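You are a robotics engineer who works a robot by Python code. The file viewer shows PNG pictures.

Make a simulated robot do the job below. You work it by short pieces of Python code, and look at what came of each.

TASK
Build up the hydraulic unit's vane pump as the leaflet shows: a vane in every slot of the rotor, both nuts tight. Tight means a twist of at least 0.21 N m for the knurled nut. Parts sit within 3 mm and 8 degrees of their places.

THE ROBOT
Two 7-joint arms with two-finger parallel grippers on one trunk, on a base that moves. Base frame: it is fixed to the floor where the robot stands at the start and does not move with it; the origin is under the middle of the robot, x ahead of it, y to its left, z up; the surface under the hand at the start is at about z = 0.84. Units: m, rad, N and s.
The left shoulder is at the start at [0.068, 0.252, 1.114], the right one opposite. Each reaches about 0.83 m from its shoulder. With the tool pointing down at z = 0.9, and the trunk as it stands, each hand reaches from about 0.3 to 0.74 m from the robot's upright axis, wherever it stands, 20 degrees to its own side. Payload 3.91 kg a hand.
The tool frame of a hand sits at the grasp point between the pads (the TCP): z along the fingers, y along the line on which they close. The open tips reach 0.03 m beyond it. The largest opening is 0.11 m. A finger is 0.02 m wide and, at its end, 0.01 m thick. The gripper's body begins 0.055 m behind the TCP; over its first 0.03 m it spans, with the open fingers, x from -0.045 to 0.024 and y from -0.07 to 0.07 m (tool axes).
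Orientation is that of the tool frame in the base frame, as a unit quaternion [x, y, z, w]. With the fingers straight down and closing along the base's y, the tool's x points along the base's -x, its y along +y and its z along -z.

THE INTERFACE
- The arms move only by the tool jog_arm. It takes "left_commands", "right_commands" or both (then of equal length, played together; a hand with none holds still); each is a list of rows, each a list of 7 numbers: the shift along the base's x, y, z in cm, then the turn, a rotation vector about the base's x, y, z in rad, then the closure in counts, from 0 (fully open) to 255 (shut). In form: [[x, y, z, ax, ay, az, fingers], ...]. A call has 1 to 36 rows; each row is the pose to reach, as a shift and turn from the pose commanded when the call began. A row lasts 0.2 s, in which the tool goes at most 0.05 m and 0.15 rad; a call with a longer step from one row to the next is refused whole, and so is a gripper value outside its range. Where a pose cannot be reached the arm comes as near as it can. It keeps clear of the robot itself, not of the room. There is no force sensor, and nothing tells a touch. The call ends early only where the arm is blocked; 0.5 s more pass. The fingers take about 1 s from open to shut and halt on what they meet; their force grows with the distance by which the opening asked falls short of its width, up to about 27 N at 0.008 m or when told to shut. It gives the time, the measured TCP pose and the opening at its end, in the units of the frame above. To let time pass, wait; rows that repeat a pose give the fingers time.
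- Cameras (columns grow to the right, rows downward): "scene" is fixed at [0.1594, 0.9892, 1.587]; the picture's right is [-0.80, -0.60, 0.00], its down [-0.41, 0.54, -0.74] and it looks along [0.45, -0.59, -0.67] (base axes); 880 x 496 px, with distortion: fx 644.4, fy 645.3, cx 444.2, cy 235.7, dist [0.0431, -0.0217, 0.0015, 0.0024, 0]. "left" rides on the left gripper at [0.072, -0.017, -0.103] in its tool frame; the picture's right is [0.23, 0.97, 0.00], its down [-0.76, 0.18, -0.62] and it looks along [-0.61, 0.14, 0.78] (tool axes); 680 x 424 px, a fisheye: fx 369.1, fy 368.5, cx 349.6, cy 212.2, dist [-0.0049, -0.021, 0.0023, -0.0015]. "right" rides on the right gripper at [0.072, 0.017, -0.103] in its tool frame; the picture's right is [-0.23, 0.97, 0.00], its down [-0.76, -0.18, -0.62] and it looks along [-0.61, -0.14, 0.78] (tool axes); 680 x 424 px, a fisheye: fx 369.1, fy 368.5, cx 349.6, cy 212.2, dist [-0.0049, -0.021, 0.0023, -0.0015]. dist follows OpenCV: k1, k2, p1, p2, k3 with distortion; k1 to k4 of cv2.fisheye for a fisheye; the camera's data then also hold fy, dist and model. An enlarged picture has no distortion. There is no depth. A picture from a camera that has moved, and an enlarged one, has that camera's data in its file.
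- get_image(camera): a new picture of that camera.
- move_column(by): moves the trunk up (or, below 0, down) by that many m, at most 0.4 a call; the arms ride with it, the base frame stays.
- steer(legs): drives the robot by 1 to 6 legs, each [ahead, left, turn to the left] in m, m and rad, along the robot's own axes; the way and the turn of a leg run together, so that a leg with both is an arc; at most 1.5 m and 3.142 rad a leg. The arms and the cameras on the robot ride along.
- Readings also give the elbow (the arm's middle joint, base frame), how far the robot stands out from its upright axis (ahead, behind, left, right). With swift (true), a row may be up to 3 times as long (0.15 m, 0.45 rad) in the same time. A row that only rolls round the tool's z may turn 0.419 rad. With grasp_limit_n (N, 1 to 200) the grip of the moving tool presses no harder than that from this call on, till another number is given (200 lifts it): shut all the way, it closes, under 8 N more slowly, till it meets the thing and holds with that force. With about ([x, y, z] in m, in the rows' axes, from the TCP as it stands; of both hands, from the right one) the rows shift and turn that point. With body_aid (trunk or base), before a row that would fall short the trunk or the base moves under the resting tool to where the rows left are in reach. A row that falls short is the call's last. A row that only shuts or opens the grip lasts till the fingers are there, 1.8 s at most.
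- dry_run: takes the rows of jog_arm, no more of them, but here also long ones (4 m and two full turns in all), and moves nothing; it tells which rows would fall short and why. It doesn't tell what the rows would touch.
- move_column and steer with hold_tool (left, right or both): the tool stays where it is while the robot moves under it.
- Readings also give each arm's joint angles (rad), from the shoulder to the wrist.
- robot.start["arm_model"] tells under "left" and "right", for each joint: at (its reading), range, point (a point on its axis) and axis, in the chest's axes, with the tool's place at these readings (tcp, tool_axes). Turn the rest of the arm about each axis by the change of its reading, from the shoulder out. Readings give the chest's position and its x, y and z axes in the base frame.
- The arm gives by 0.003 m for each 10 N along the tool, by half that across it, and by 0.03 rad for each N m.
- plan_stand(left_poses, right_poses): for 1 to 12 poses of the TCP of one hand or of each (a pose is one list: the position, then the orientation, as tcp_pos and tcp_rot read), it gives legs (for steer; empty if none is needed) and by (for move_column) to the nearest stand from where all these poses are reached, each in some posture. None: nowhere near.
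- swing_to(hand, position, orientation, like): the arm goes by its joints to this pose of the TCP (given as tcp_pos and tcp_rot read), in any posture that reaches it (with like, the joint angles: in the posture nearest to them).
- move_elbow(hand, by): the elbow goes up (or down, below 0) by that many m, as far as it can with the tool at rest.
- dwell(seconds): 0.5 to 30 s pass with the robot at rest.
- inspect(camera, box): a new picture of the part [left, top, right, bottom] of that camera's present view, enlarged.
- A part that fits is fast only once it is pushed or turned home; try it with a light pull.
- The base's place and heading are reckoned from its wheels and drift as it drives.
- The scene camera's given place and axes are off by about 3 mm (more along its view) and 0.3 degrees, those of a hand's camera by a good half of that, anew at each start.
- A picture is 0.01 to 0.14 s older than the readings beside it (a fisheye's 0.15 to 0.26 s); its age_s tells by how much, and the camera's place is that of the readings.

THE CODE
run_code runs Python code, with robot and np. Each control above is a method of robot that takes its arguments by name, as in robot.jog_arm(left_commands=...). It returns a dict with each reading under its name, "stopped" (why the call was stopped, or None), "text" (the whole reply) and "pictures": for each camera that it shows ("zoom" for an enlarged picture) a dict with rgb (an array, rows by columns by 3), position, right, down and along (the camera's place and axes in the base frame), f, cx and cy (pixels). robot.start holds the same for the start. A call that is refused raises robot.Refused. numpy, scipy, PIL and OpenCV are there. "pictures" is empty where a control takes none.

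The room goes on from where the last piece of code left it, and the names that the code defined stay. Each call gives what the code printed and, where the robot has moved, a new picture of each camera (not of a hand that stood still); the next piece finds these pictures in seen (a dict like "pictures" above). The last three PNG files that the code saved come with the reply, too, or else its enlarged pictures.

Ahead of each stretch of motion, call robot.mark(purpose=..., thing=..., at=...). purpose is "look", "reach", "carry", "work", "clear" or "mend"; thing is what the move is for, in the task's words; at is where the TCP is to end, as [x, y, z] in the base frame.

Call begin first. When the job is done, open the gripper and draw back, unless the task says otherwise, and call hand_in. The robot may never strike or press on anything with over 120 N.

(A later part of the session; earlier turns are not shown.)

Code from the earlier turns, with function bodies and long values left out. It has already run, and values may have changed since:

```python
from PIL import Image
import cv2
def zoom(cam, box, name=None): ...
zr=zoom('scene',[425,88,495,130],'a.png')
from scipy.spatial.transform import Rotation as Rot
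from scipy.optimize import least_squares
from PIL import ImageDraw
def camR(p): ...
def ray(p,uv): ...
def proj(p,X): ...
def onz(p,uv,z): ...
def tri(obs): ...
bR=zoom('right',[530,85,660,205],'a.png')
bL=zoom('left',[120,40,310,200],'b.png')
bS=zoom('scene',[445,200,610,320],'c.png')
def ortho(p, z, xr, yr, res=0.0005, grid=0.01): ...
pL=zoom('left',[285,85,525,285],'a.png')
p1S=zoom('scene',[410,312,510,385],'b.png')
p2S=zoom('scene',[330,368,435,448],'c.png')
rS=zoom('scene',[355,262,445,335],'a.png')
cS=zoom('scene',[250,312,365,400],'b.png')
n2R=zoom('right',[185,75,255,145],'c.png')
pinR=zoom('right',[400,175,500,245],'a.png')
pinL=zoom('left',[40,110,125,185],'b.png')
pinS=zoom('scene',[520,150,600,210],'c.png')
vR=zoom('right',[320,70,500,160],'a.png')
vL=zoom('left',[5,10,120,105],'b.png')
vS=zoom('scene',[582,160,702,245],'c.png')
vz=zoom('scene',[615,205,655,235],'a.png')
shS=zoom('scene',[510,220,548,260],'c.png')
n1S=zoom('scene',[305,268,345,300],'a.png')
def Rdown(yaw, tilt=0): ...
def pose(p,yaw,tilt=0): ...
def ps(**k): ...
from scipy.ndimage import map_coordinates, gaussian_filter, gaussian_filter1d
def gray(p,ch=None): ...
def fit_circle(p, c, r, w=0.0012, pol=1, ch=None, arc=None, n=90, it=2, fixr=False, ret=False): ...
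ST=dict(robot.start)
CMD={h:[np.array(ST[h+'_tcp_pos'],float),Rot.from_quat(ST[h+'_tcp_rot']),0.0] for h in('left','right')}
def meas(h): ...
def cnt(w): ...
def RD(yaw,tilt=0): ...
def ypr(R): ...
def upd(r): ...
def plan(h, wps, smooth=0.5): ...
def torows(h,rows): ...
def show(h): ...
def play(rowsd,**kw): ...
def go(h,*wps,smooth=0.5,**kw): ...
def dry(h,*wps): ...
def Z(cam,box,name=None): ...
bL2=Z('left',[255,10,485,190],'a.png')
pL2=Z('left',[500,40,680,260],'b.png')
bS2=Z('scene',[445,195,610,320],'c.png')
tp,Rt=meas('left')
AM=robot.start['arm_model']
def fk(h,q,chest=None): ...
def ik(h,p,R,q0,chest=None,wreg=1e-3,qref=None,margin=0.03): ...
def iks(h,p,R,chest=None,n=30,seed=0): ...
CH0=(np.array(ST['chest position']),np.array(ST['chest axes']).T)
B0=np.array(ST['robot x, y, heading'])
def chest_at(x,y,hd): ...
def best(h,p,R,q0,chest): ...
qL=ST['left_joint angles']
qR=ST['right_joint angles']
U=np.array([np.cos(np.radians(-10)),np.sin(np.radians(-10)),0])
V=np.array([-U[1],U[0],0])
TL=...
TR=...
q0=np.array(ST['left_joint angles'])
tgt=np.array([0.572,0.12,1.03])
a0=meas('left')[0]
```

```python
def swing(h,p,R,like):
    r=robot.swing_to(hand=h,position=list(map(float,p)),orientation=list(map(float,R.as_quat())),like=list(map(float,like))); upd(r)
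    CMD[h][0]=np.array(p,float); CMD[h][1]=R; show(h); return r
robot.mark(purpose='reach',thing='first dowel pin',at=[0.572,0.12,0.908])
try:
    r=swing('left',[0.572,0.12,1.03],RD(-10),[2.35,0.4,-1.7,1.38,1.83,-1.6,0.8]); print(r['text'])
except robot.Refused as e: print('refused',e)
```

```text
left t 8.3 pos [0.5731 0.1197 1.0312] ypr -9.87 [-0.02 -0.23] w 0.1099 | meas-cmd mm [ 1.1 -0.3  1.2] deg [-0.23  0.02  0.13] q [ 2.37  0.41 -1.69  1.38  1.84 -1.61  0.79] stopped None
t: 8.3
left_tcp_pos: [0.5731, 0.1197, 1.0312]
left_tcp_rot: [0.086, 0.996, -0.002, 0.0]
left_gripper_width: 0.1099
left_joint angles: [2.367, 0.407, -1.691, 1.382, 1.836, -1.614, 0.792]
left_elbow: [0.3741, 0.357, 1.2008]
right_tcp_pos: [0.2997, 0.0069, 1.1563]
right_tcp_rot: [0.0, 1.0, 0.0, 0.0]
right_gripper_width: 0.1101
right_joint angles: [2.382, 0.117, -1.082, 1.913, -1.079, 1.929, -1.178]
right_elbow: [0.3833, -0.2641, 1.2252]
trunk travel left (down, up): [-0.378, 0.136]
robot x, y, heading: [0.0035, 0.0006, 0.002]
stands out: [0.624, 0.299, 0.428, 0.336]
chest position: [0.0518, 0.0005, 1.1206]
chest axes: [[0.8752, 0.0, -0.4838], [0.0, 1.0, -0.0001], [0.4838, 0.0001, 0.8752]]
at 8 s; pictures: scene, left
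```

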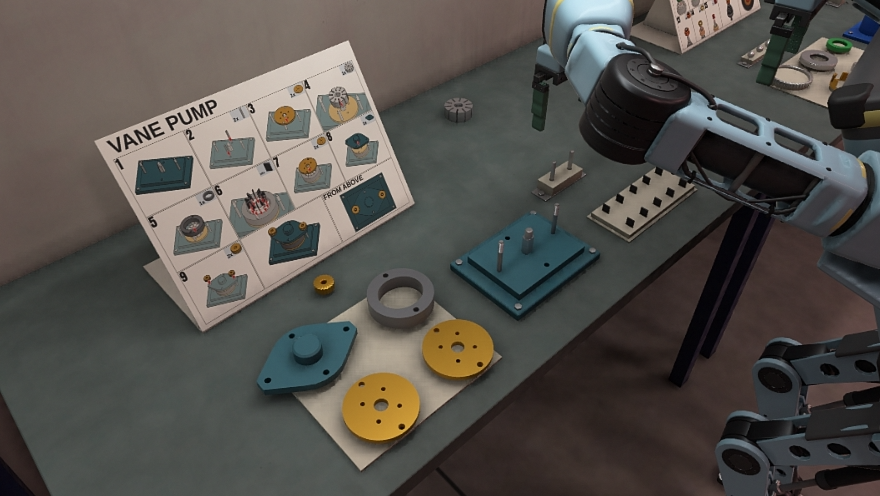

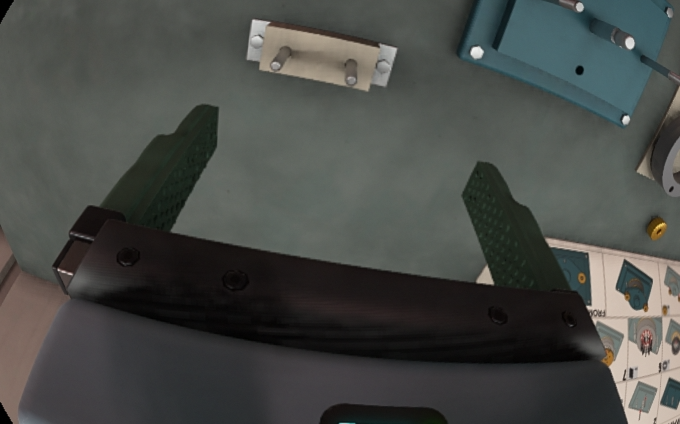

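```python
pinL2=Z('left',[240,0,400,120],'a.png')
bL3=Z('left',[455,0,680,135])
fL1=Z('left',[140,85,250,235],'b.png')
fL2=Z('left',[440,145,560,295],'c.png')
pinS2=Z('scene',[525,140,595,205])
tp,Rt=meas('left'); print(Rt.inv().apply(pinL2['position']-tp), CMD['left'][1].inv().apply(pinL2['position']-CMD['left'][0])); print(Rt.as_matrix().T@camR(pinL2))
def overlay(p,pts,name,col=(255,0,0),lines=None,scale=1):
    im=Image.fromarray(p['rgb']); 
    if scale!=1: im=im.resize((im.width*scale,im.height*scale),Image.LANCZOS)
    d=ImageDraw.Draw(im); s=lambda uv:(uv+0.5)*scale-0.5
    if pts is not None and len(pts):
        for u,v in s(proj(p,pts)): d.line([u-4,v,u+4,v],fill=col); d.line([u,v-4,u,v+4],fill=col)
    for L in (lines or []): d.line([tuple(x) for x in s(proj(p,L))],fill=(0,255,0))
    im.save(name)
def fingerlines(p,w):
    tp,Rt=p['tcp']; out=[]
    for s in(-1,1):
        L=np.array([[0.01,s*w/2,-0.03],[0.01,s*w/2,0.03],[-0.01,s*w/2,0.03],[-0.01,s*w/2,-0.03]]); out.append(Rt.apply(L)+tp)
        L=np.array([[0.01,s*w/2,0.03],[0.01,s*(w/2+0.01),0.03],[0.01,s*(w/2+0.01),0.0]]); out.append(Rt.apply(L)+tp)
    return out
overlay(fL1,None,'b.png',lines=fingerlines(fL1,0.11)); overlay(fL2,None,'c.png',lines=fingerlines(fL2,0.11))
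```

```text
[ 0.0751 -0.0167 -0.1028] [ 0.0739 -0.0166 -0.104 ]
[[ 0.2248 -0.7621 -0.6072]
 [ 0.9744  0.1742  0.1422]
 [-0.0026 -0.6236  0.7818]]
at 8 s; pictures: a.png, b.png, c.png
```

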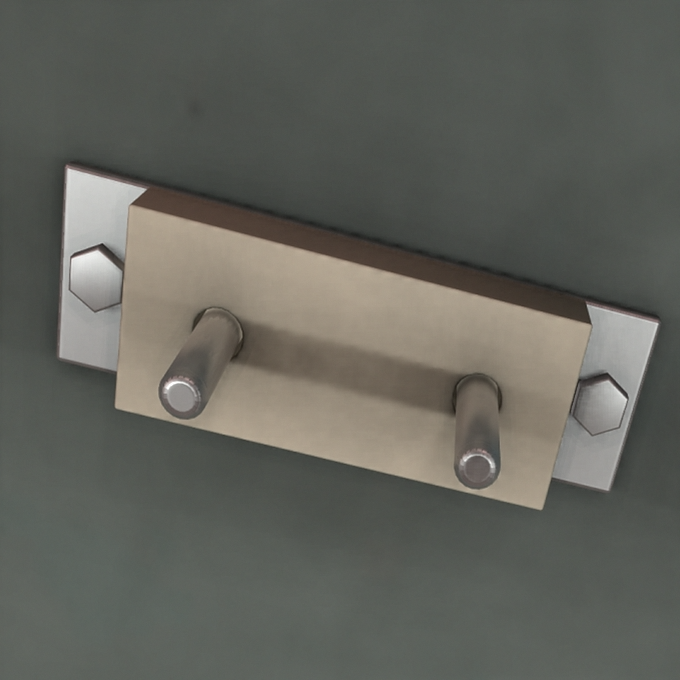

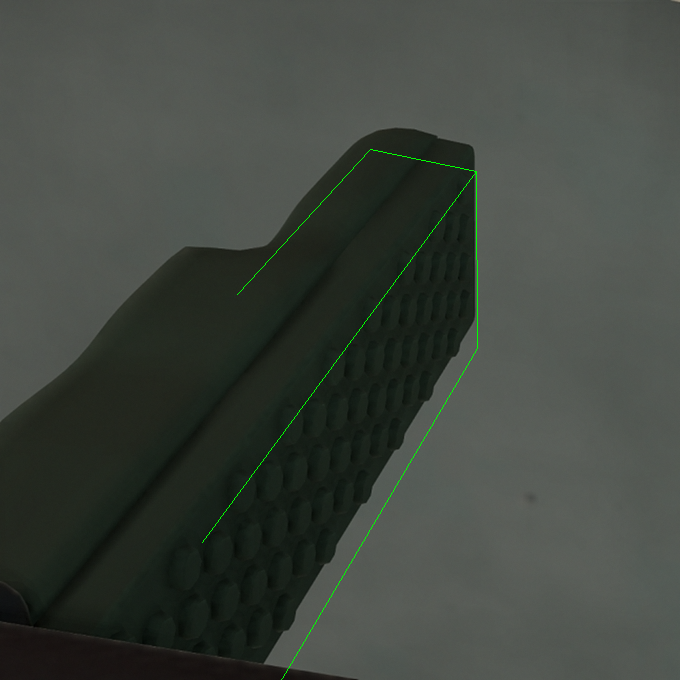

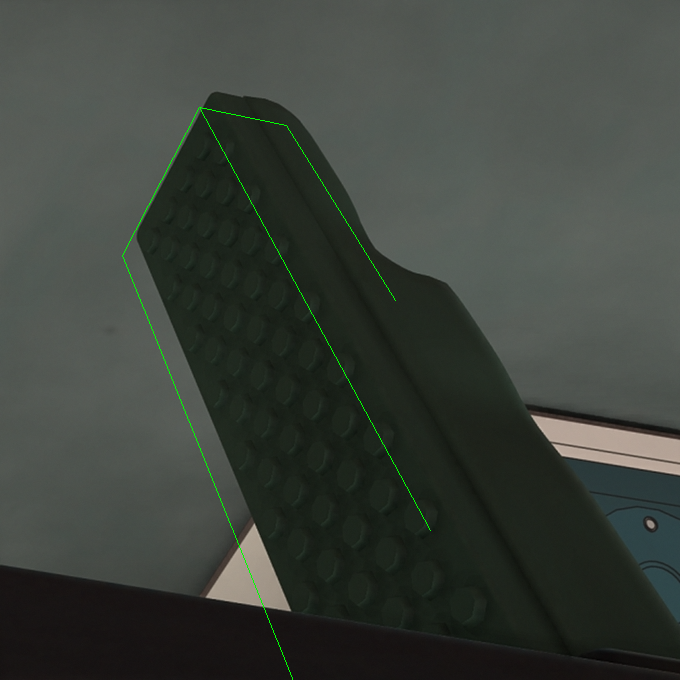

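```python
def boost(p,name,g=0.55):
    Image.fromarray((255*(p['rgb']/255.)**g).astype(np.uint8)).save(name)
MR0={'left':Rot.from_matrix(np.array([[0.226,-0.7616,-0.6073],[0.9741,0.176,0.1418],[-0.001,-0.6237,0.7817]])),
     'right':Rot.from_matrix(np.array([[-0.2257,-0.7599,-0.6096],[0.9742,-0.1769,-0.1403],[-0.0012,-0.6255,0.7802]]))}
def withpose(p,pos,Rm):
    q=dict(p); q['position']=np.array(pos); q['right'],q['down'],q['along']=Rm[:,0],Rm[:,1],Rm[:,2]; return q
def f(x):
    res=[]
    for p,s,o in((fL1,-1,[(474.5,145),(475.5,320)]),(fL2,1,[(212,91),(135.5,237)])):
        q=withpose(p,x[:3],MR0['left'].as_matrix())
        res+=list((proj(q,[[x[3],s*0.055,0.03],[-x[3],s*0.055,0.03]])-o).ravel())
    return res
s=least_squares(f,[0.072,-0.017,-0.103,0.01],x_scale=1e-3); print(s.x,s.fun)
boost(fL1,'a.png',0.45); boost(bL3,'b.png',0.8); boost(pinS2,'c.png',0.9)
```

```text
[ 0.072  -0.0165 -0.1021  0.0096] [-0.3114  1.4884 -0.3102  1.5434  0.4963 -1.5382  0.1643 -1.7493]
at 8 s; pictures: a.png, b.png, c.png
```

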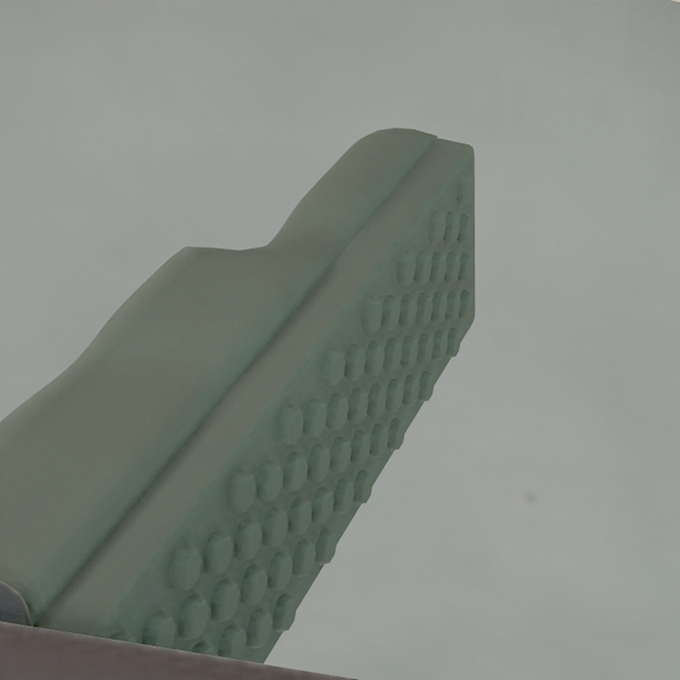

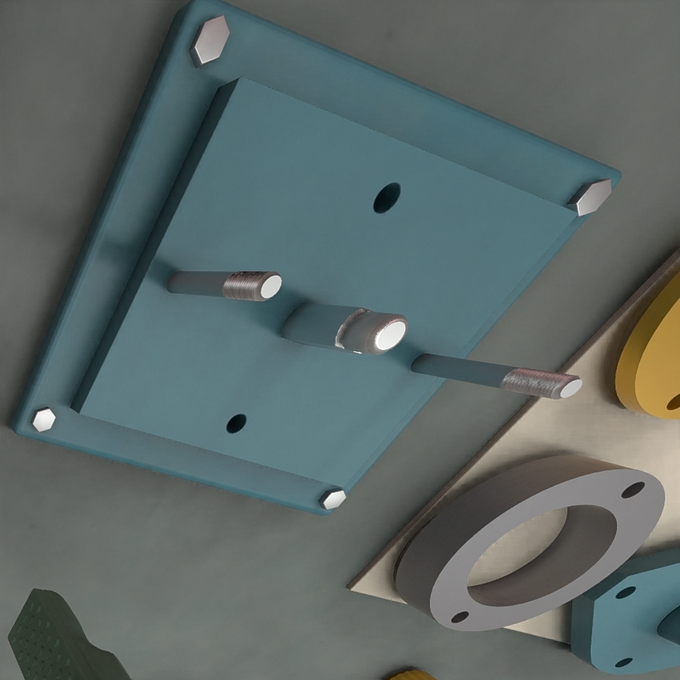

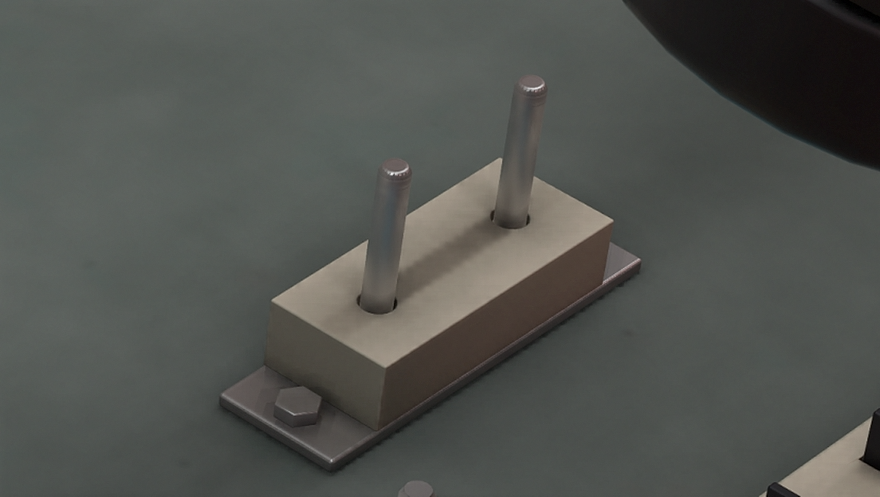

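```python
MP={'left':np.array([0.072,-0.0166,-0.1025]),'right':np.array([0.072,0.017,-0.103])}
for p,s in [(bR,'R0'),(pinR,'R0'),(vR,'R0'),(n2R,'R0'),(bL,'L0'),(pL,'L0'),(pinL,'L0'),(vL,'L0'),(bL2,'L1'),(pL2,'L1'),(pinL2,'L2'),(bL3,'L2')]: p['st']=s
for p in (bS,p1S,p2S,rS,cS,pinS,vS,zr,shS,n1S,vz,bS2,pinS2): p['st']='S'
OBS=[]
def add(nm,p,uv,r=None,z=None,pol=1,sig=1.0):
    if r:
        c,rr,e=fit_circle(p,onz(p,[uv],z)[0],r,pol=pol,w=0.001); uv2=proj(p,c)[0]
        if e<0.08 and np.linalg.norm(uv2-uv)<4: uv=uv2; sig=0.4
        else: print('nofit',nm,p['st'],e,uv2,uv)
    OBS.append((nm,p,np.array(uv,float),sig))
for nm,z,r0,L in [
 ('holeN',.871,.00435,[(bR,(305,321)),(bS,(520,268)),(bL2,(362,221)),(bL3,(386,198))]),
 ('holeF',.871,.00435,[(bR,(220,492)),(bS,(357,157)),(bL2,(286,498)),(bL3,(236,423))]),
 ('p1N',.8637,.00435,[(pL,(269,176)),(p1S,(576,356)),(pL2,(336,191))]),
 ('p1F',.8637,.00435,[(pL,(201,321)),(p1S,(279,125)),(pL2,(197,387))]),
 ('p2N',.8637,.00435,[(p2S,(559,364)),(pL2,(612,276))]),
 ('p2F',.8637,.00435,[(pL,(425,404)),(p2S,(308,102)),(pL2,(429,444))]),
 ('rN',.8795,.00435,[(pL,(179,399)),(rS,(549,323)),(pL2,(170,475)),(bL3,(633,490))]),
 ('rF',.8795,.00435,[(pL,(104,500)),(rS,(340,92)),(bL3,(460,617)),(bR,(598,590))]),
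 ('cN',.867,.00435,[(pL,(420,479)),(cS,(544,340)),(pL2,(397,526))]),
 ('cF',.867,.00435,[(pL,(347,570)),(cS,(350,135)),(pL2,(279,629))]),
 ('cR',.867,.0045,[(pL,(288,496)),(cS,(658,96)),(pL2,(241,563)),(bL3,(625,593))]),
 ('cL',.867,.0045,[(pL,(471,555)),(cS,(215,385)),(pL2,(423,600))]),
 ]:
    for p,uv in L: add(nm,p,uv,r0,z)
for nm,L in {
'boltNR':[(bR,(94,270)),(bL,(158,187)),(bS,(708,208)),(bL2,(35,26)),(bL3,(212,40))],
'boltNL':[(bR,(538,249)),(bL,(603,363)),(bS,(401,440)),(bL3,(594,197))],
'boltFL':[(bR,(374,511)),(bL,(531,587)),(bS,(156,256)),(bL2,(513,589)),(bL3,(335,498))],
'boltFR':[(bL,(149,461)),(bS,(463,50)),(bL3,(44,419))],
'studR':[(bR,(192,492)),(bL,(129,436)),(bS,(563,18)),(bL2,(62,411)),(bL3,(271,286))],
'studL':[(bR,(524,479)),(bL,(472,550)),(bS,(332,172)),(bL2,(577,523)),(bL3,(571,387))],
'shaft':[(bR,(331,465)),(shS,(440,119)),(bL2,(326,441)),(bL3,(391,334))],
'cornNL':[(bR,(517,281)),(bL,(570,380)),(bS,(408,391)),(bL2,(655,239))],
'cornNR':[(bR,(128,298)),(bL,(177,229)),(bS,(678,192)),(bL2,(72,82)),(bL3,(240,77))],
'pinL':[(pinR,(513,471)),(pinL,(352,466)),(pinS2,(395,166)),(pinL2,(476,468))],
'pinR':[(pinR,(270,480)),(pinL,(153,406)),(pinS2,(531,82)),(pinL2,(179,397))],
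'blkNL':[(pinR,(559,284)),(pinL,(501,377)),(pinS2,(386,367)),(pinL2,(591,323))],
'blkFL':[(pinR,(531,409)),(pinL,(508,466)),(pinS2,(272,301)),(pinL2,(542,509))],
'blkNR':[(pinR,(160,298)),(pinL,(182,275)),(pinS2,(613,220)),(pinL2,(130,204))],
'blkFR':[(pinR,(148,425)),(pinL2,(114,408))],
'rackNR':[(vR,(23,269)),(vS,(747,149))],
'rackNL':[(vR,(643,238)),(vS,(370,440))],
}.items():
    for p,uv in L: add(nm,p,uv)
def prior(p):
    if p['cam']=='scene': return np.array(p['position']),Rot.from_matrix(camR(p)),0.003,np.radians(0.3)
    tp,Rt=p['tcp']; return tp+Rt.apply(MP[p['cam']]),Rt*MR0[p['cam']],0.0008,np.radians(0.2)
def BA():
    sts={}; [sts.setdefault(o[1]['st'],prior(o[1])) for o in OBS]; sn=list(sts)
    nms=list(dict.fromkeys(o[0] for o in OBS))
    X0=np.array([tri([(o[1],o[2]) for o in OBS if o[0]==n])[0] for n in nms])
    def poses(x): return {s:(sts[s][0]+x[6*i:6*i+3]*1e-3,(Rot.from_rotvec(x[6*i+3:6*i+6]*1e-3)*sts[s][1]).as_matrix()) for i,s in enumerate(sn)}
    def f(x):
        P=poses(x); X=X0+x[6*len(sn):].reshape(-1,3)*1e-3; r=[]
        for n,p,uv,sg in OBS: r+=list((proj(withpose(p,*P[p['st']]),X[nms.index(n)])[0]-uv)/sg)
        for i,s in enumerate(sn): r+=list(x[6*i:6*i+3]*1e-3/sts[s][2])+list(x[6*i+3:6*i+6]*1e-3/sts[s][3])
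        return np.array(r)
    s=least_squares(f,np.zeros(6*len(sn)+3*len(nms)),loss='soft_l1',f_scale=2,max_nfev=15)
    e=s.fun[:2*len(OBS)].reshape(-1,2); print('rms',np.sqrt((e**2).mean()))
    for o,ee in zip(OBS,e):
        if np.abs(ee).max()>2: print(' big',o[0],o[1]['st'],ee)
    for i,n in enumerate(sn): print(n,np.round(s.x[6*i:6*i+3],2),np.round(np.degrees(s.x[6*i+3:6*i+6]*1e-3),2))
    return poses(s.x),dict(zip(nms,X0+s.x[6*len(sn):].reshape(-1,3)*1e-3))
POSE,LM=BA()
for k,v in LM.items(): print(k,v)
for p in (bL,bL2,bL3,bR):
    pos,Rm=POSE[p['st']]; Rt=Rot.from_matrix(Rm)*MR0[p['cam']].inv(); print(p['st'],'true tcp',pos-Rt.apply(MP[p['cam']]),ypr(Rt),'read',p['tcp'][0],ypr(p['tcp'][1]),'given cam - true',np.round((p['position']-pos)*1e3,2),np.degrees(Rot.from_matrix(camR(p)@Rm.T).as_rotvec()))
```

```text
rms 0.4419395742170721
R0 [ 0.7   0.13 -0.62] [-0.18  0.14 -0.01]
S [ 0.05  1.36 -2.7 ] [ 0.05 -0.03  0.04]
L1 [0.03 0.72 0.58] [ 0.03 -0.11 -0.03]
L2 [-0.49 -0.96 -0.67] [-0.1   0.1   0.01]
L0 [-0.21 -0.05  0.97] [-0.04 -0.21  0.01]
holeN [0.466  0.3221 0.8671]
holeF [0.5488 0.3072 0.8669]
p1N [0.4441 0.5363 0.8589]
p1F [0.5275 0.5255 0.8588]
p2N [0.4686 0.6736 0.8587]
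p2F [0.5513 0.658  0.8587]
rN [0.5666 0.5231 0.8749]
rF [0.6469 0.4983 0.8748]
cN [0.6004 0.6743 0.8627]
cF [0.6832 0.6595 0.8626]
cR [0.6305 0.6039 0.8627]
cL [0.6531 0.73   0.8626]
boltNR [0.4284 0.2384 0.8565]
boltNL [0.4597 0.414  0.8565]
boltFL [0.5859 0.3912 0.8562]
boltFR [0.5545 0.2154 0.8572]
studR [0.496  0.2518 0.9286]
studL [0.5185 0.3778 0.9284]
shaft [0.5074 0.3147 0.9132]
cornNL [0.466  0.4012 0.8668]
cornNR [0.4386 0.2482 0.8667]
pinL [0.5745 0.1193 0.9005]
pinR [0.5657 0.0698 0.9006]
blkNL [0.5598 0.14   0.8607]
blkFL [0.5948 0.1339 0.8607]
blkNR [0.5448 0.0557 0.8606]
blkFR [0.5799 0.0492 0.8611]
rackNR [ 0.3633 -0.0365  0.8492]
rackNL [0.3984 0.161  0.8496]
L0 true tcp [0.3503 0.469  1.162 ] (np.float64(0.12), array([ 0.21, -0.04])) read [0.3501 0.4691 1.1608] (np.float64(0.11), array([0., 0.])) given cam - true [-0.22  0.1   2.53] [-0.0448  0.1296  0.0316]
L1 true tcp [0.48   0.2997 1.0312] (np.float64(-9.9), array([ 0.1 , -0.08])) read [0.4798 0.299  1.0305] (np.float64(-9.87), array([-0.01, -0.11])) given cam - true [-1.17 -0.91  1.  ] [-0.0181  0.1669  0.0636]
L2 true tcp [0.5724 0.1186 1.0304] (np.float64(-9.86), array([-0.12, -0.33])) read [0.5731 0.1197 1.0312] (np.float64(-9.87), array([-0.02, -0.23])) given cam - true [-2.57  1.37  0.93] [ 0.186  -0.0924 -0.0798]
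R0 true tcp [0.3001 0.0066 1.1554] (np.float64(-0.01), array([-0.25, -0.18])) read [0.2997 0.0068 1.1561] (np.float64(-0.0), array([-0.11,  0.  ])) given cam - true [-2.4  -0.33  0.37] [ 0.1812 -0.1385  0.0119]
at 8 s; pictures: none, as the robot has not moved
```

```python
robot.mark(purpose='reach',thing='first dowel pin',at=[0.5745,0.1195,0.9055])
r=go('left',dict(p=[0.5742,0.1202,0.95],g=cnt(0.026),t=0.8),dict(p=[0.5742,0.1202,0.9055],v=0.1))
g1=Z('left',[255,40,455,240],'a.png')
s1=Z('scene',[515,125,605,205],'b.png')
```

```text
left t 10.6 pos [0.5742 0.1198 0.9059] ypr -9.98 [-0.24 -0.09] w 0.0262 | meas-cmd mm [ 0.  -0.4  0.4] deg [-0.09  0.24  0.02] q [ 2.17  0.42 -1.77  1.42  1.68 -1.43  0.82] stopped None
at 11 s; pictures: scene, left, a.png, b.png
```

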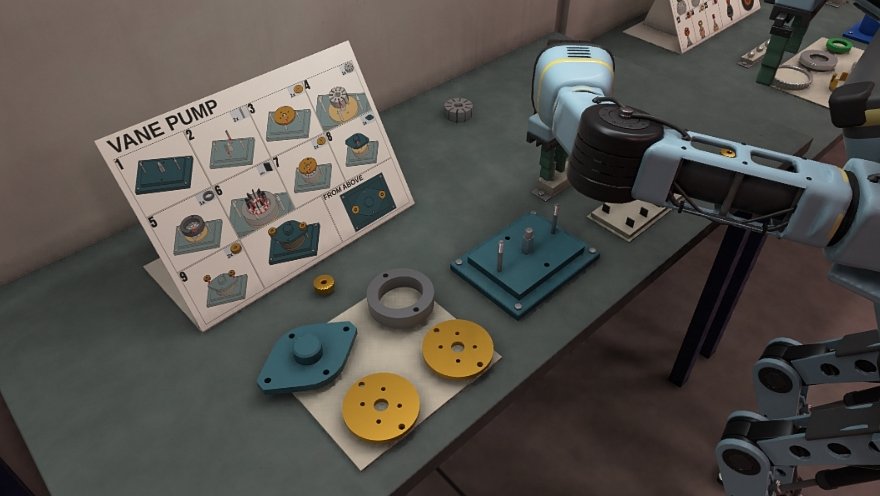

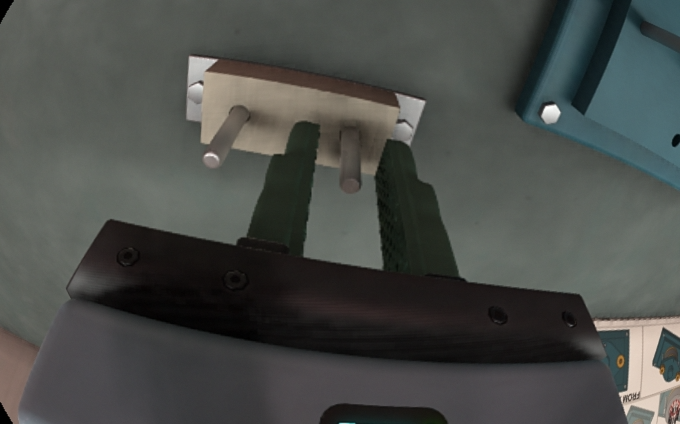

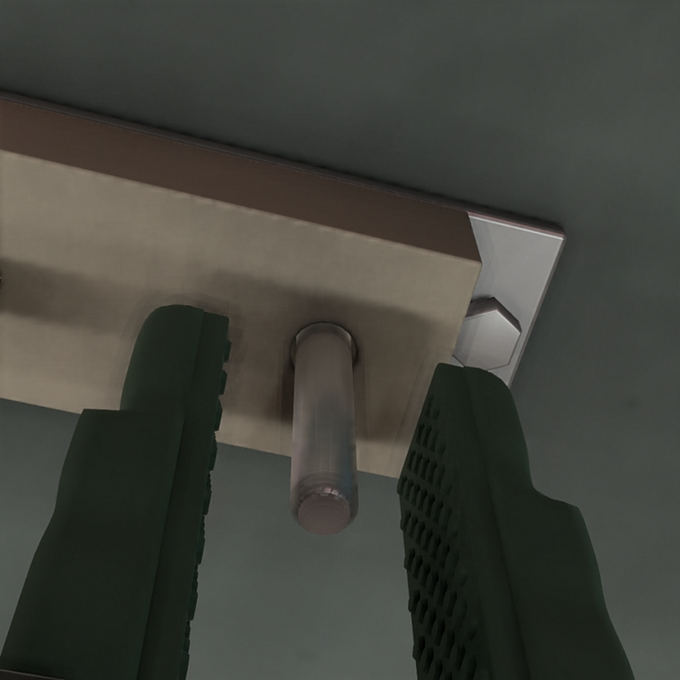

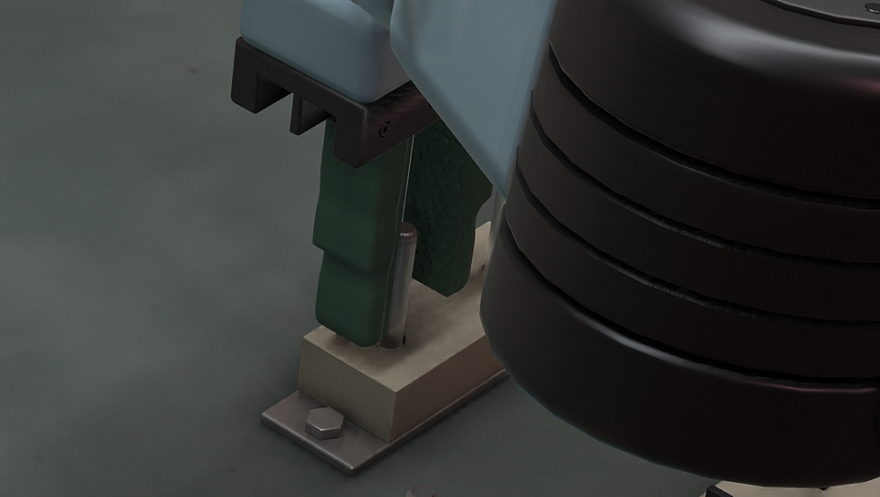

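```python
def pnp(obs,sigp=0.001,sigr=0.2,verbose=True):
    # obs: (picture, uv, X, sigma); all pictures from one station
    p0=obs[0][0]; pos,R,_,_=prior(p0)
    def ps(x): return pos+x[:3]*1e-3,(Rot.from_rotvec(x[3:]*1e-3)*R).as_matrix()
    def f(x):
        a,b=ps(x)
        return np.r_[np.concatenate([(proj(withpose(p,a,b),X)[0]-uv)/sg for p,uv,X,sg in obs]),x[:3]*1e-3/sigp,x[3:]*1e-3/np.radians(sigr)]
    s=least_squares(f,np.zeros(6),loss='soft_l1',f_scale=2); a,b=ps(s.x)
    h=p0['cam']; Rt=Rot.from_matrix(b)*MR0[h].inv(); tp=a-Rt.apply(MP[h])
    if verbose: print('pnp res',np.round(s.fun[:-6],1),'tcp',tp,ypr(Rt),'true-cmd',np.round((tp-CMD[h][0])*1e3,2))
    return a,b,tp,Rt
a,b,tp,Rt=pnp([(g1,(481,263),LM['blkNL'],1),(g1,(324,513),LM['pinL'],1.5),(g1,(323,349),np.r_[LM['pinL'][:2],0.8607],2)])
print('pin top in tool',Rt.inv().apply(LM['pinL']-tp))
```

```text
pnp res [ 0.2 -0.2 -0.4 -0.9  0.   2.7] tcp [0.5743 0.1187 0.9055] (np.float64(-10.02), array([-0.16, -0.13])) true-cmd [ 0.12 -1.5   0.01]
pin top in tool [-0.0001  0.0006  0.005 ]
at 11 s; pictures: none, as the robot has not moved
```

```python
def grip(h,g,**kw):
    return play({h:[[CMD[h][0],CMD[h][1],g]]},**kw)
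r=grip('left',255.)
robot.mark(purpose='carry',thing='first dowel pin',at=[0.5488,0.3072,0.916])
p=CMD['left'][0]
r=go('left',dict(p=p+[0,0,0.055],v=0.1),dict(p=[0.5488,0.3078,0.962]),dict(p=[0.5488,0.3078,0.939],v=0.08))
h1=Z('left',[235,0,475,190],'a.png')
hs=Z('scene',[480,200,550,260],'b.png')
hr=Z('right',[545,130,625,205],'c.png')
```

```text
left t 11.2 pos [0.5742 0.1199 0.906 ] ypr -9.98 [-0.24 -0.09] w 0.0068 | meas-cmd mm [ 0.  -0.3  0.5] deg [-0.09  0.24  0.02] q [ 2.17  0.42 -1.77  1.42  1.68 -1.43  0.82] stopped None
left t 13.9 pos [0.5484 0.309  0.9393] ypr -9.98 [-0.24 -0.09] w 0.0067 | meas-cmd mm [-0.4  1.2  0.3] deg [-0.09  0.24  0.02] q [ 2.25  0.88 -1.79  1.62  1.69 -1.49  0.55] stopped None
at 14 s; pictures: scene, left, a.png, b.png, c.png
```

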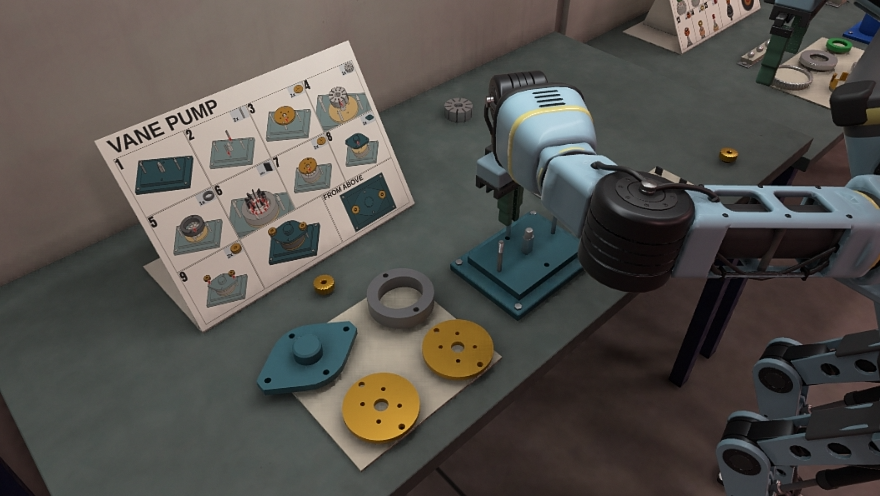

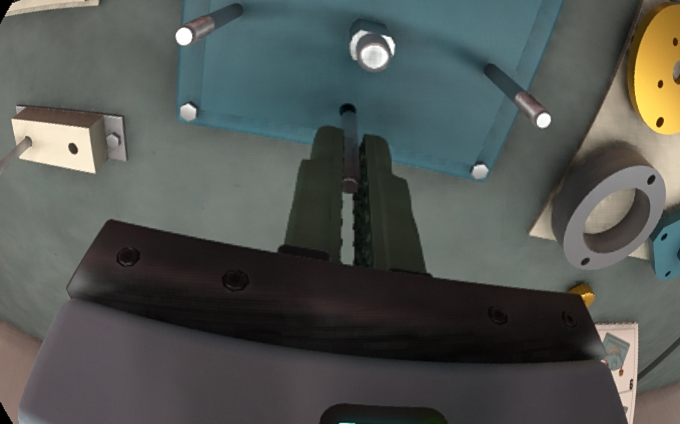

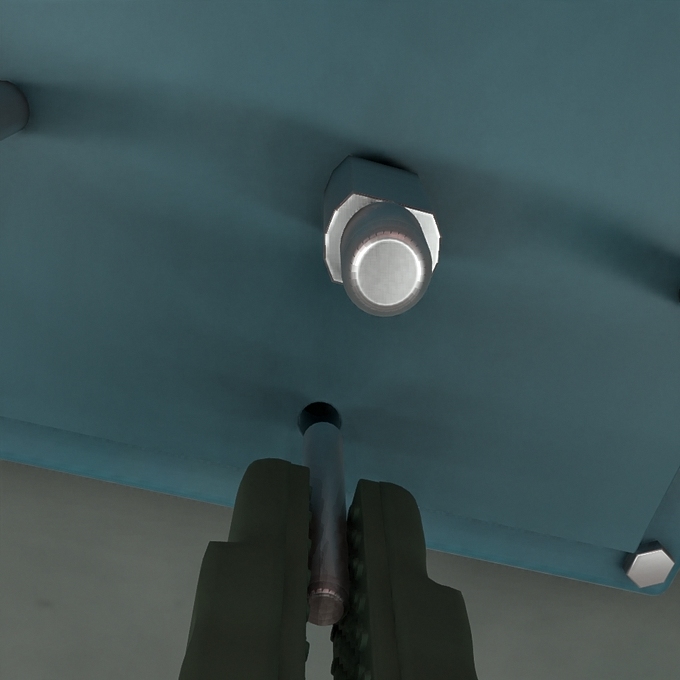

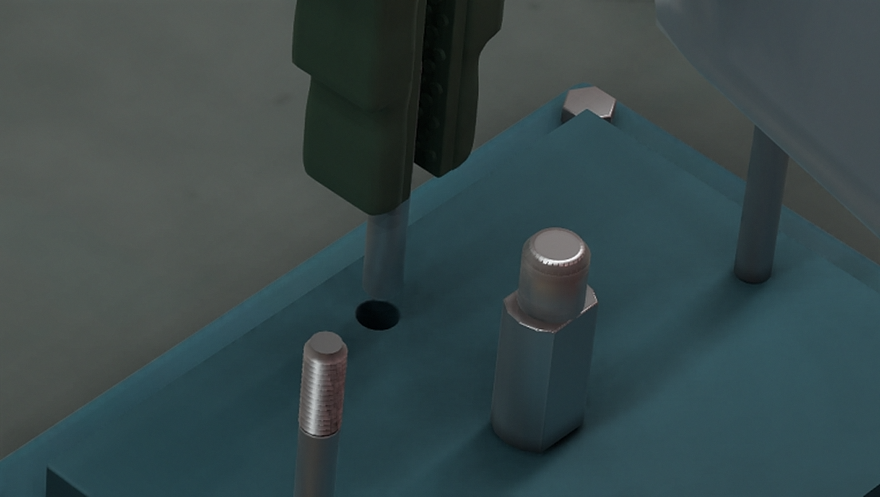

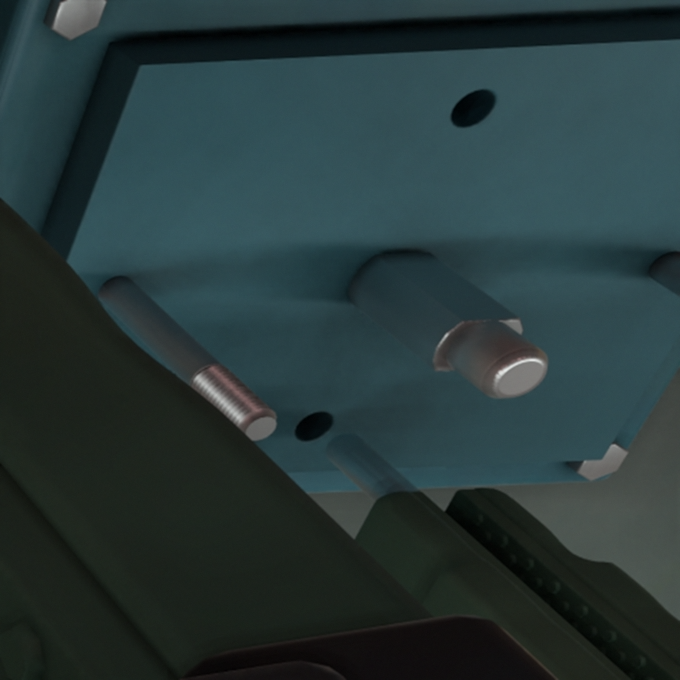

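```python
def cal(p):
    # best known pose of the picture's camera
    if p['cam']=='scene': return withpose(p,*POSE['S'])
    a,R,_,_=prior(p); return withpose(p,a,R.as_matrix())
def anchor(q,X,uv):
    d0=ray(q,uv)[0]; d1=np.array(X)-q['position']; d1/=np.linalg.norm(d1)
    return withpose(q,q['position'],Rot.from_rotvec(np.cross(d0,d1)).as_matrix()@camR(q))
def anchor_circle(q,X,r,pol=1,**k):
    c,rr,e=fit_circle(q,X,r,w=k.pop('w',0.002),pol=pol,it=3,**k); print(' anchor shift',np.round((c-X)*1e3,2),'r',round(rr*1e3,2),'e',round(e,3))
    return anchor(q,X,proj(q,c)[0])
def vslice(q,X,hw,z0,z1,res=0.00005,n=None):
    X=np.array(X,float); d=X-q['position']; d[2]=0; d/=np.linalg.norm(d)
    if n is None: n=np.array([d[1],-d[0],0])
    a=np.arange(-hw,hw+res/2,res); zs=np.arange(z1,z0,-res)
    P=np.r_[X[:2],0]+a[None,:,None]*n+zs[:,None,None]*np.array([0,0,1.])
    uv=proj(q,P.reshape(-1,3)).astype(np.float32).reshape(len(zs),len(a),2)
    return cv2.remap(q['rgb'],uv[...,0],uv[...,1],cv2.INTER_CUBIC),n,a,zs
def stretch(im):
    lo,hi=np.percentile(im,[0.5,99.5]); return (np.clip((im.astype(float)-lo)/(hi-lo+1e-6),0,1)**0.7*255).astype(np.uint8)
def showslices(qs,X,r,hw,z0,z1,name,res=0.00005,zl=()):
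    ims=[]
    for q in qs:
        im,n,a,zs=vslice(q,X,hw,z0,z1,res); im=stretch(im); print(q['cam'],'n',n)
        for s in(-r,r): im[::6,np.abs(a-s).argmin()]=(255,0,0)
        for z in zl: im[np.abs(zs-z).argmin(),::6]=(0,255,0)
        ims+=[im,np.zeros((im.shape[0],6,3),np.uint8)]
    Image.fromarray(np.concatenate(ims,1)).save(name)
def cyl_edges(q,X,r,z0,z1,w=0.0015):
    im,n,a,zs=vslice(q,X,r+w+0.0005,z0,z1); v=im.astype(float).mean(0)
    d=np.linalg.norm(gaussian_filter1d(v,1.5,axis=0,order=1),axis=1); k=int(round(2*r/0.00005)); best=None
    for dk in range(-3,4):
        sc=np.sqrt(d[:-(k+dk)]*d[k+dk:]); j=sc.argmax()
        if best is None or sc[j]>best[0]: best=(sc[j],(a[j]+a[j+k+dk])/2,a[j+k+dk]-a[j])
    return n,best[1],best[2]
h1z=Z('left',[315,80,385,150])
HF=LM['holeF']
qs=[anchor_circle(cal(h1z),HF,0.00435,arc=[(100,240)]),anchor_circle(cal(hs),HF,0.00435),anchor_circle(cal(hr),HF,0.00435)]
showslices(qs,HF,0.004,0.008,0.858,0.905,'a.png',res=0.00006,zl=(0.867,0.877))
for q in qs: print(cyl_edges(q,HF,0.004,0.881,0.889))
```

```text
anchor shift [-0.71  1.13  0.  ] r 4.22 e 0.012
 anchor shift [-0.04 -0.1   0.  ] r 4.4 e 0.033
 anchor shift [0.91 0.07 0.  ] r 3.69 e 0.434
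left n [ 0.0264 -0.9997  0.    ]
scene n [-0.8688 -0.4951  0.    ]
right n [ 0.6621 -0.7494  0.    ]
(array([ 0.0264, -0.9997,  0.    ]), np.float64(-0.0008750000000000311), np.float64(0.008049999999999951))
(array([-0.8688, -0.4951,  0.    ]), np.float64(0.00024999999999996206), np.float64(0.007899999999999952))
(array([ 0.6621, -0.7494,  0.    ]), np.float64(-0.0019750000000000245), np.float64(0.007849999999999953))
at 14 s; pictures: a.png
```

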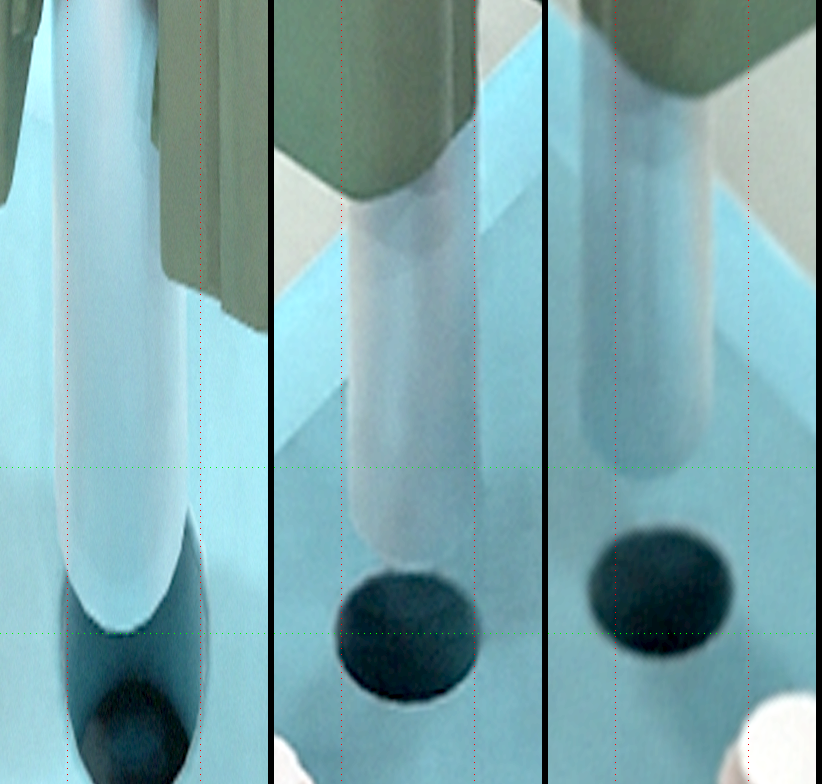

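```python
def anchor_uv(p,X,r,uv,**k):
    q=anchor(cal(p),X,uv); return anchor_circle(q,X,r,w=0.001,**k)
qs[2]=anchor_uv(hr,HF,0.00435,(313,426))
qs[0]=anchor_circle(qs[0],HF,0.00435,arc=[(85,265)],fixr=True,w=0.0007)
def solve_off(L,wts=None):
    A=np.array([l[0][:2] for l in L]); b=np.array([l[1] for l in L]); w=np.ones(len(L)) if wts is None else np.array(wts,float)
    x=np.linalg.lstsq(A*w[:,None],b*w,rcond=None)[0]; print('meas mm',np.round(b*1e3,2),'widths',np.round([l[2]*1e3 for l in L],2),'off',np.round(x*1e3,2),'res',np.round((A@x-b)*1e3,2)); return x
for z0,z1 in((0.877,0.883),(0.883,0.889)):
    off=solve_off([cyl_edges(q,HF,0.004,z0,z1) for q in qs],[2,1,0.6])
showslices(qs,HF,0.004,0.008,0.858,0.905,'a.png',res=0.00006,zl=(0.867,0.877))
```

```text
anchor shift [0.02 0.11 0.  ] r 4.35 e 0.025
 anchor shift [0.15 0.02 0.  ] r 4.35 e 0.023
meas mm [-0.78  0.32 -0.88] widths [8.05 7.95 8.05] off [-0.74  0.74] res [ 0.02 -0.04 -0.17]
meas mm [-0.83  0.27 -0.83] widths [8.05 7.85 7.95] off [-0.7   0.78] res [ 0.02 -0.06 -0.22]
left n [ 0.0264 -0.9997  0.    ]
scene n [-0.8688 -0.4951  0.    ]
right n [ 0.6621 -0.7494  0.    ]
at 14 s; pictures: a.png
```

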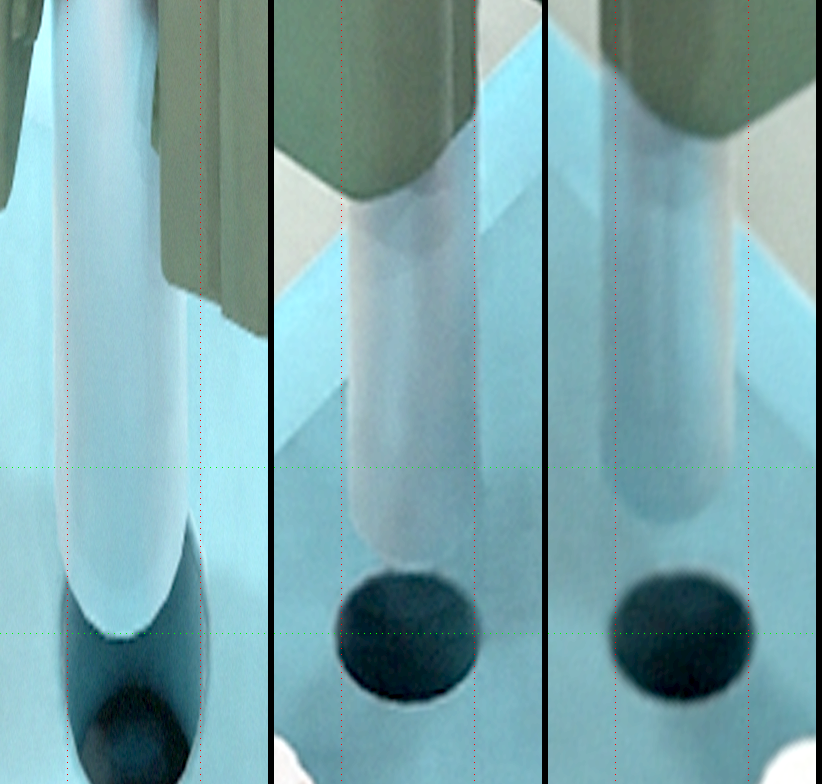

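```python
p=CMD['left'][0]
r=go('left',dict(p=p+[0.00074,-0.00074,-0.0055],t=0.3),smooth=0.3)
h1z=Z('left',[315,80,385,150]); hs=Z('scene',[480,200,550,260]); hr=Z('right',[545,130,625,205])
qs=[anchor_circle(cal(h1z),HF,0.00435,arc=[(110,250)],fixr=True),cal(hs),anchor(cal(hr),HF,(313,426))]
for z0,z1 in((0.874,0.880),(0.880,0.885)):
    off=solve_off([cyl_edges(q,HF,0.004,z0,z1) for q in qs],[2,1,0.6])
showslices(qs,HF,0.004,0.008,0.855,0.90,'a.png',res=0.00006,zl=(0.867,0.877))
```

```text
left t 14.8 pos [0.55   0.309  0.9332] ypr -9.98 [-0.24 -0.09] w 0.0067 | meas-cmd mm [ 0.46  1.94 -0.3 ] deg [-0.09  0.24  0.02] q [ 2.24  0.88 -1.79  1.62  1.68 -1.48  0.56] stopped None
 anchor shift [0.33 2.75 0.  ] r 4.35 e 0.024
meas mm [0.77 0.17 0.87] widths [7.95 7.85 8.05] off [ 0.28 -0.78] res [ 0.01 -0.03 -0.11]
meas mm [0.67 0.27 0.95] widths [7.95 7.95 8.  ] off [ 0.18 -0.7 ] res [ 0.03 -0.08 -0.31]
left n [ 0.027  -0.9996  0.    ]
scene n [-0.8688 -0.4951  0.    ]
right n [ 0.662  -0.7495  0.    ]
at 15 s; pictures: scene, left, a.png
```

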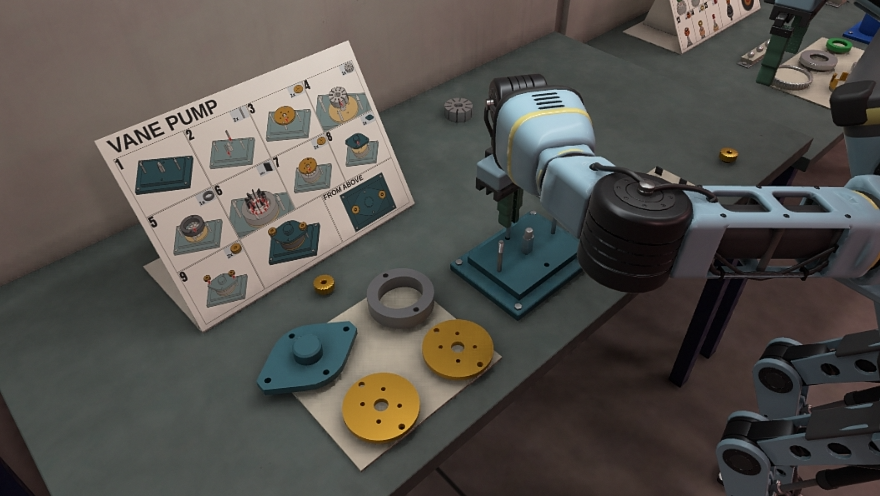

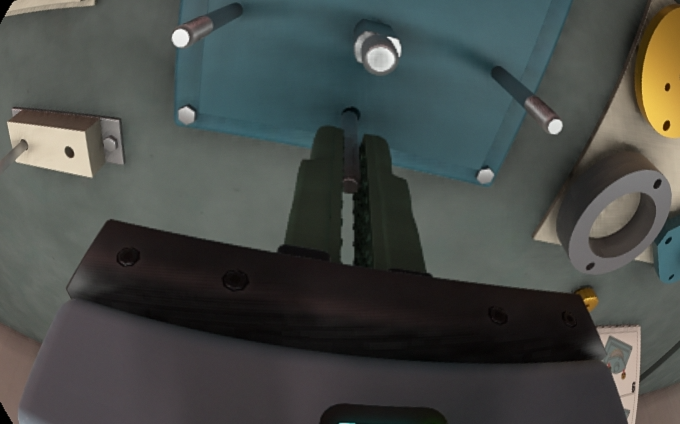

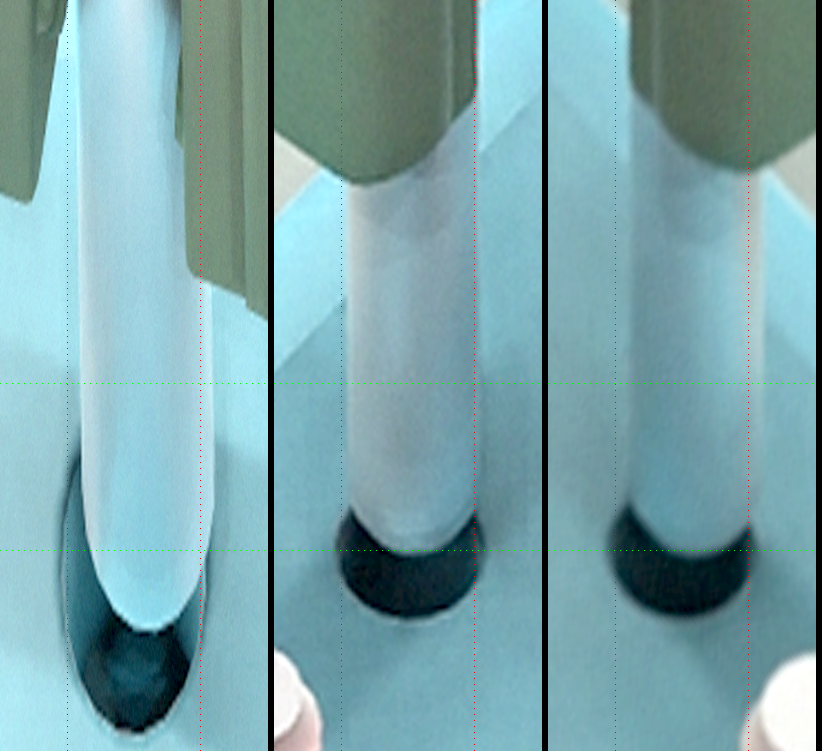

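```python
def pinmeas(H,boxL,boxS,boxR,z0,z1,name=None):
    hs=Z('scene',boxS); h1z=Z('left',boxL)
    qs=[anchor_circle(cal(h1z),H,0.00435,arc=[(110,250)],fixr=True,w=0.003),cal(hs)]
    off=solve_off([cyl_edges(q,H,0.004,z0,z1) for q in qs],[2,1])
    if name: showslices(qs,H,0.004,0.008,0.855,0.90,name,res=0.00006,zl=(0.867,0.877))
    return off
pinmeas(HF,[315,80,385,150],[480,200,550,260],None,0.874,0.88)
r=robot.dwell(seconds=0.5); upd(r); show('left')
off=pinmeas(HF,[315,80,385,150],[480,200,550,260],None,0.874,0.88,'a.png')
```

```text
anchor shift [0.32 2.74 0.  ] r 4.35 e 0.025
meas mm [0.77 0.17] widths [7.95 7.85] off [ 0.24 -0.77] res [ 0. -0.]
left t 15.3 pos [0.5499 0.309  0.9332] ypr -9.98 [-0.24 -0.09] w 0.0067 | meas-cmd mm [ 0.36  1.94 -0.3 ] deg [-0.09  0.24  0.02] q [ 2.24  0.88 -1.79  1.62  1.68 -1.48  0.56] stopped None
 anchor shift [0.8  2.73 0.  ] r 4.35 e 0.023
meas mm [0.72 0.27] widths [8.05 7.85] off [ 0.1  -0.72] res [0. 0.]
left n [ 0.0269 -0.9996  0.    ]
scene n [-0.8688 -0.4951  0.    ]
at 15 s; pictures: scene, a.png
```

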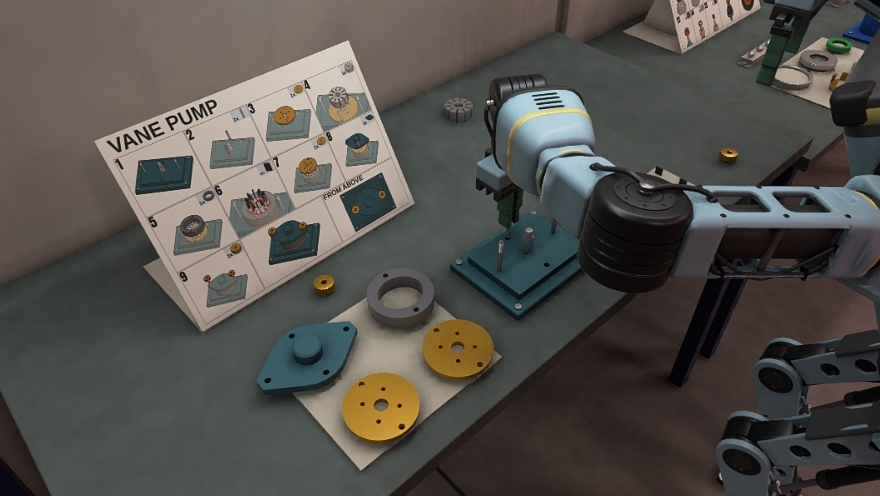

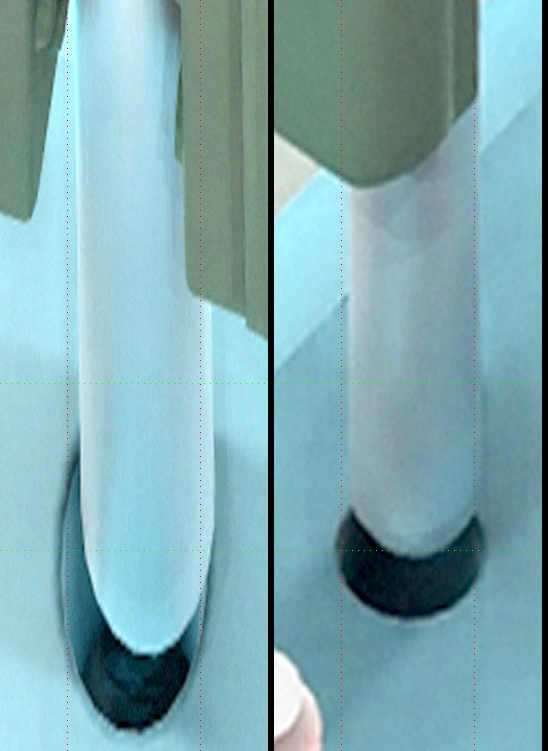

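```python
p=CMD['left'][0]
r=go('left',dict(p=p+[-0.0001,0.0006,-0.0015],t=0.2),smooth=0.2)
print(ST['left_joint angles'],ST['chest position'],ST['chest axes'],ST['robot x, y, heading'])
off=pinmeas(HF,[315,80,385,150],[480,200,550,260],None,0.874,0.88,'a.png')
```

```text
left t 15.9 pos [0.5492 0.308  0.9338] ypr -9.98 [-0.24 -0.09] w 0.0067 | meas-cmd mm [-0.24  0.34  1.8 ] deg [-0.09  0.24  0.02] q [ 2.24  0.88 -1.79  1.62  1.68 -1.48  0.56] stopped None
[2.241, 0.876, -1.789, 1.621, 1.679, -1.48, 0.555] [0.05, -0.0006, 1.124] [[0.8773, 0.0, -0.4799], [0.0, 1.0, 0.0], [0.4799, 0.0, 0.8773]] [0.0035, 0.0006, 0.002]
 anchor shift [0.31 1.71 0.  ] r 4.35 e 0.022
meas mm [0.72 0.57] widths [8.05 8.15] off [-0.24 -0.74] res [-0. -0.]
left n [ 0.0403 -0.9992  0.    ]
scene n [-0.8688 -0.4951  0.    ]
at 16 s; pictures: scene, a.png
```

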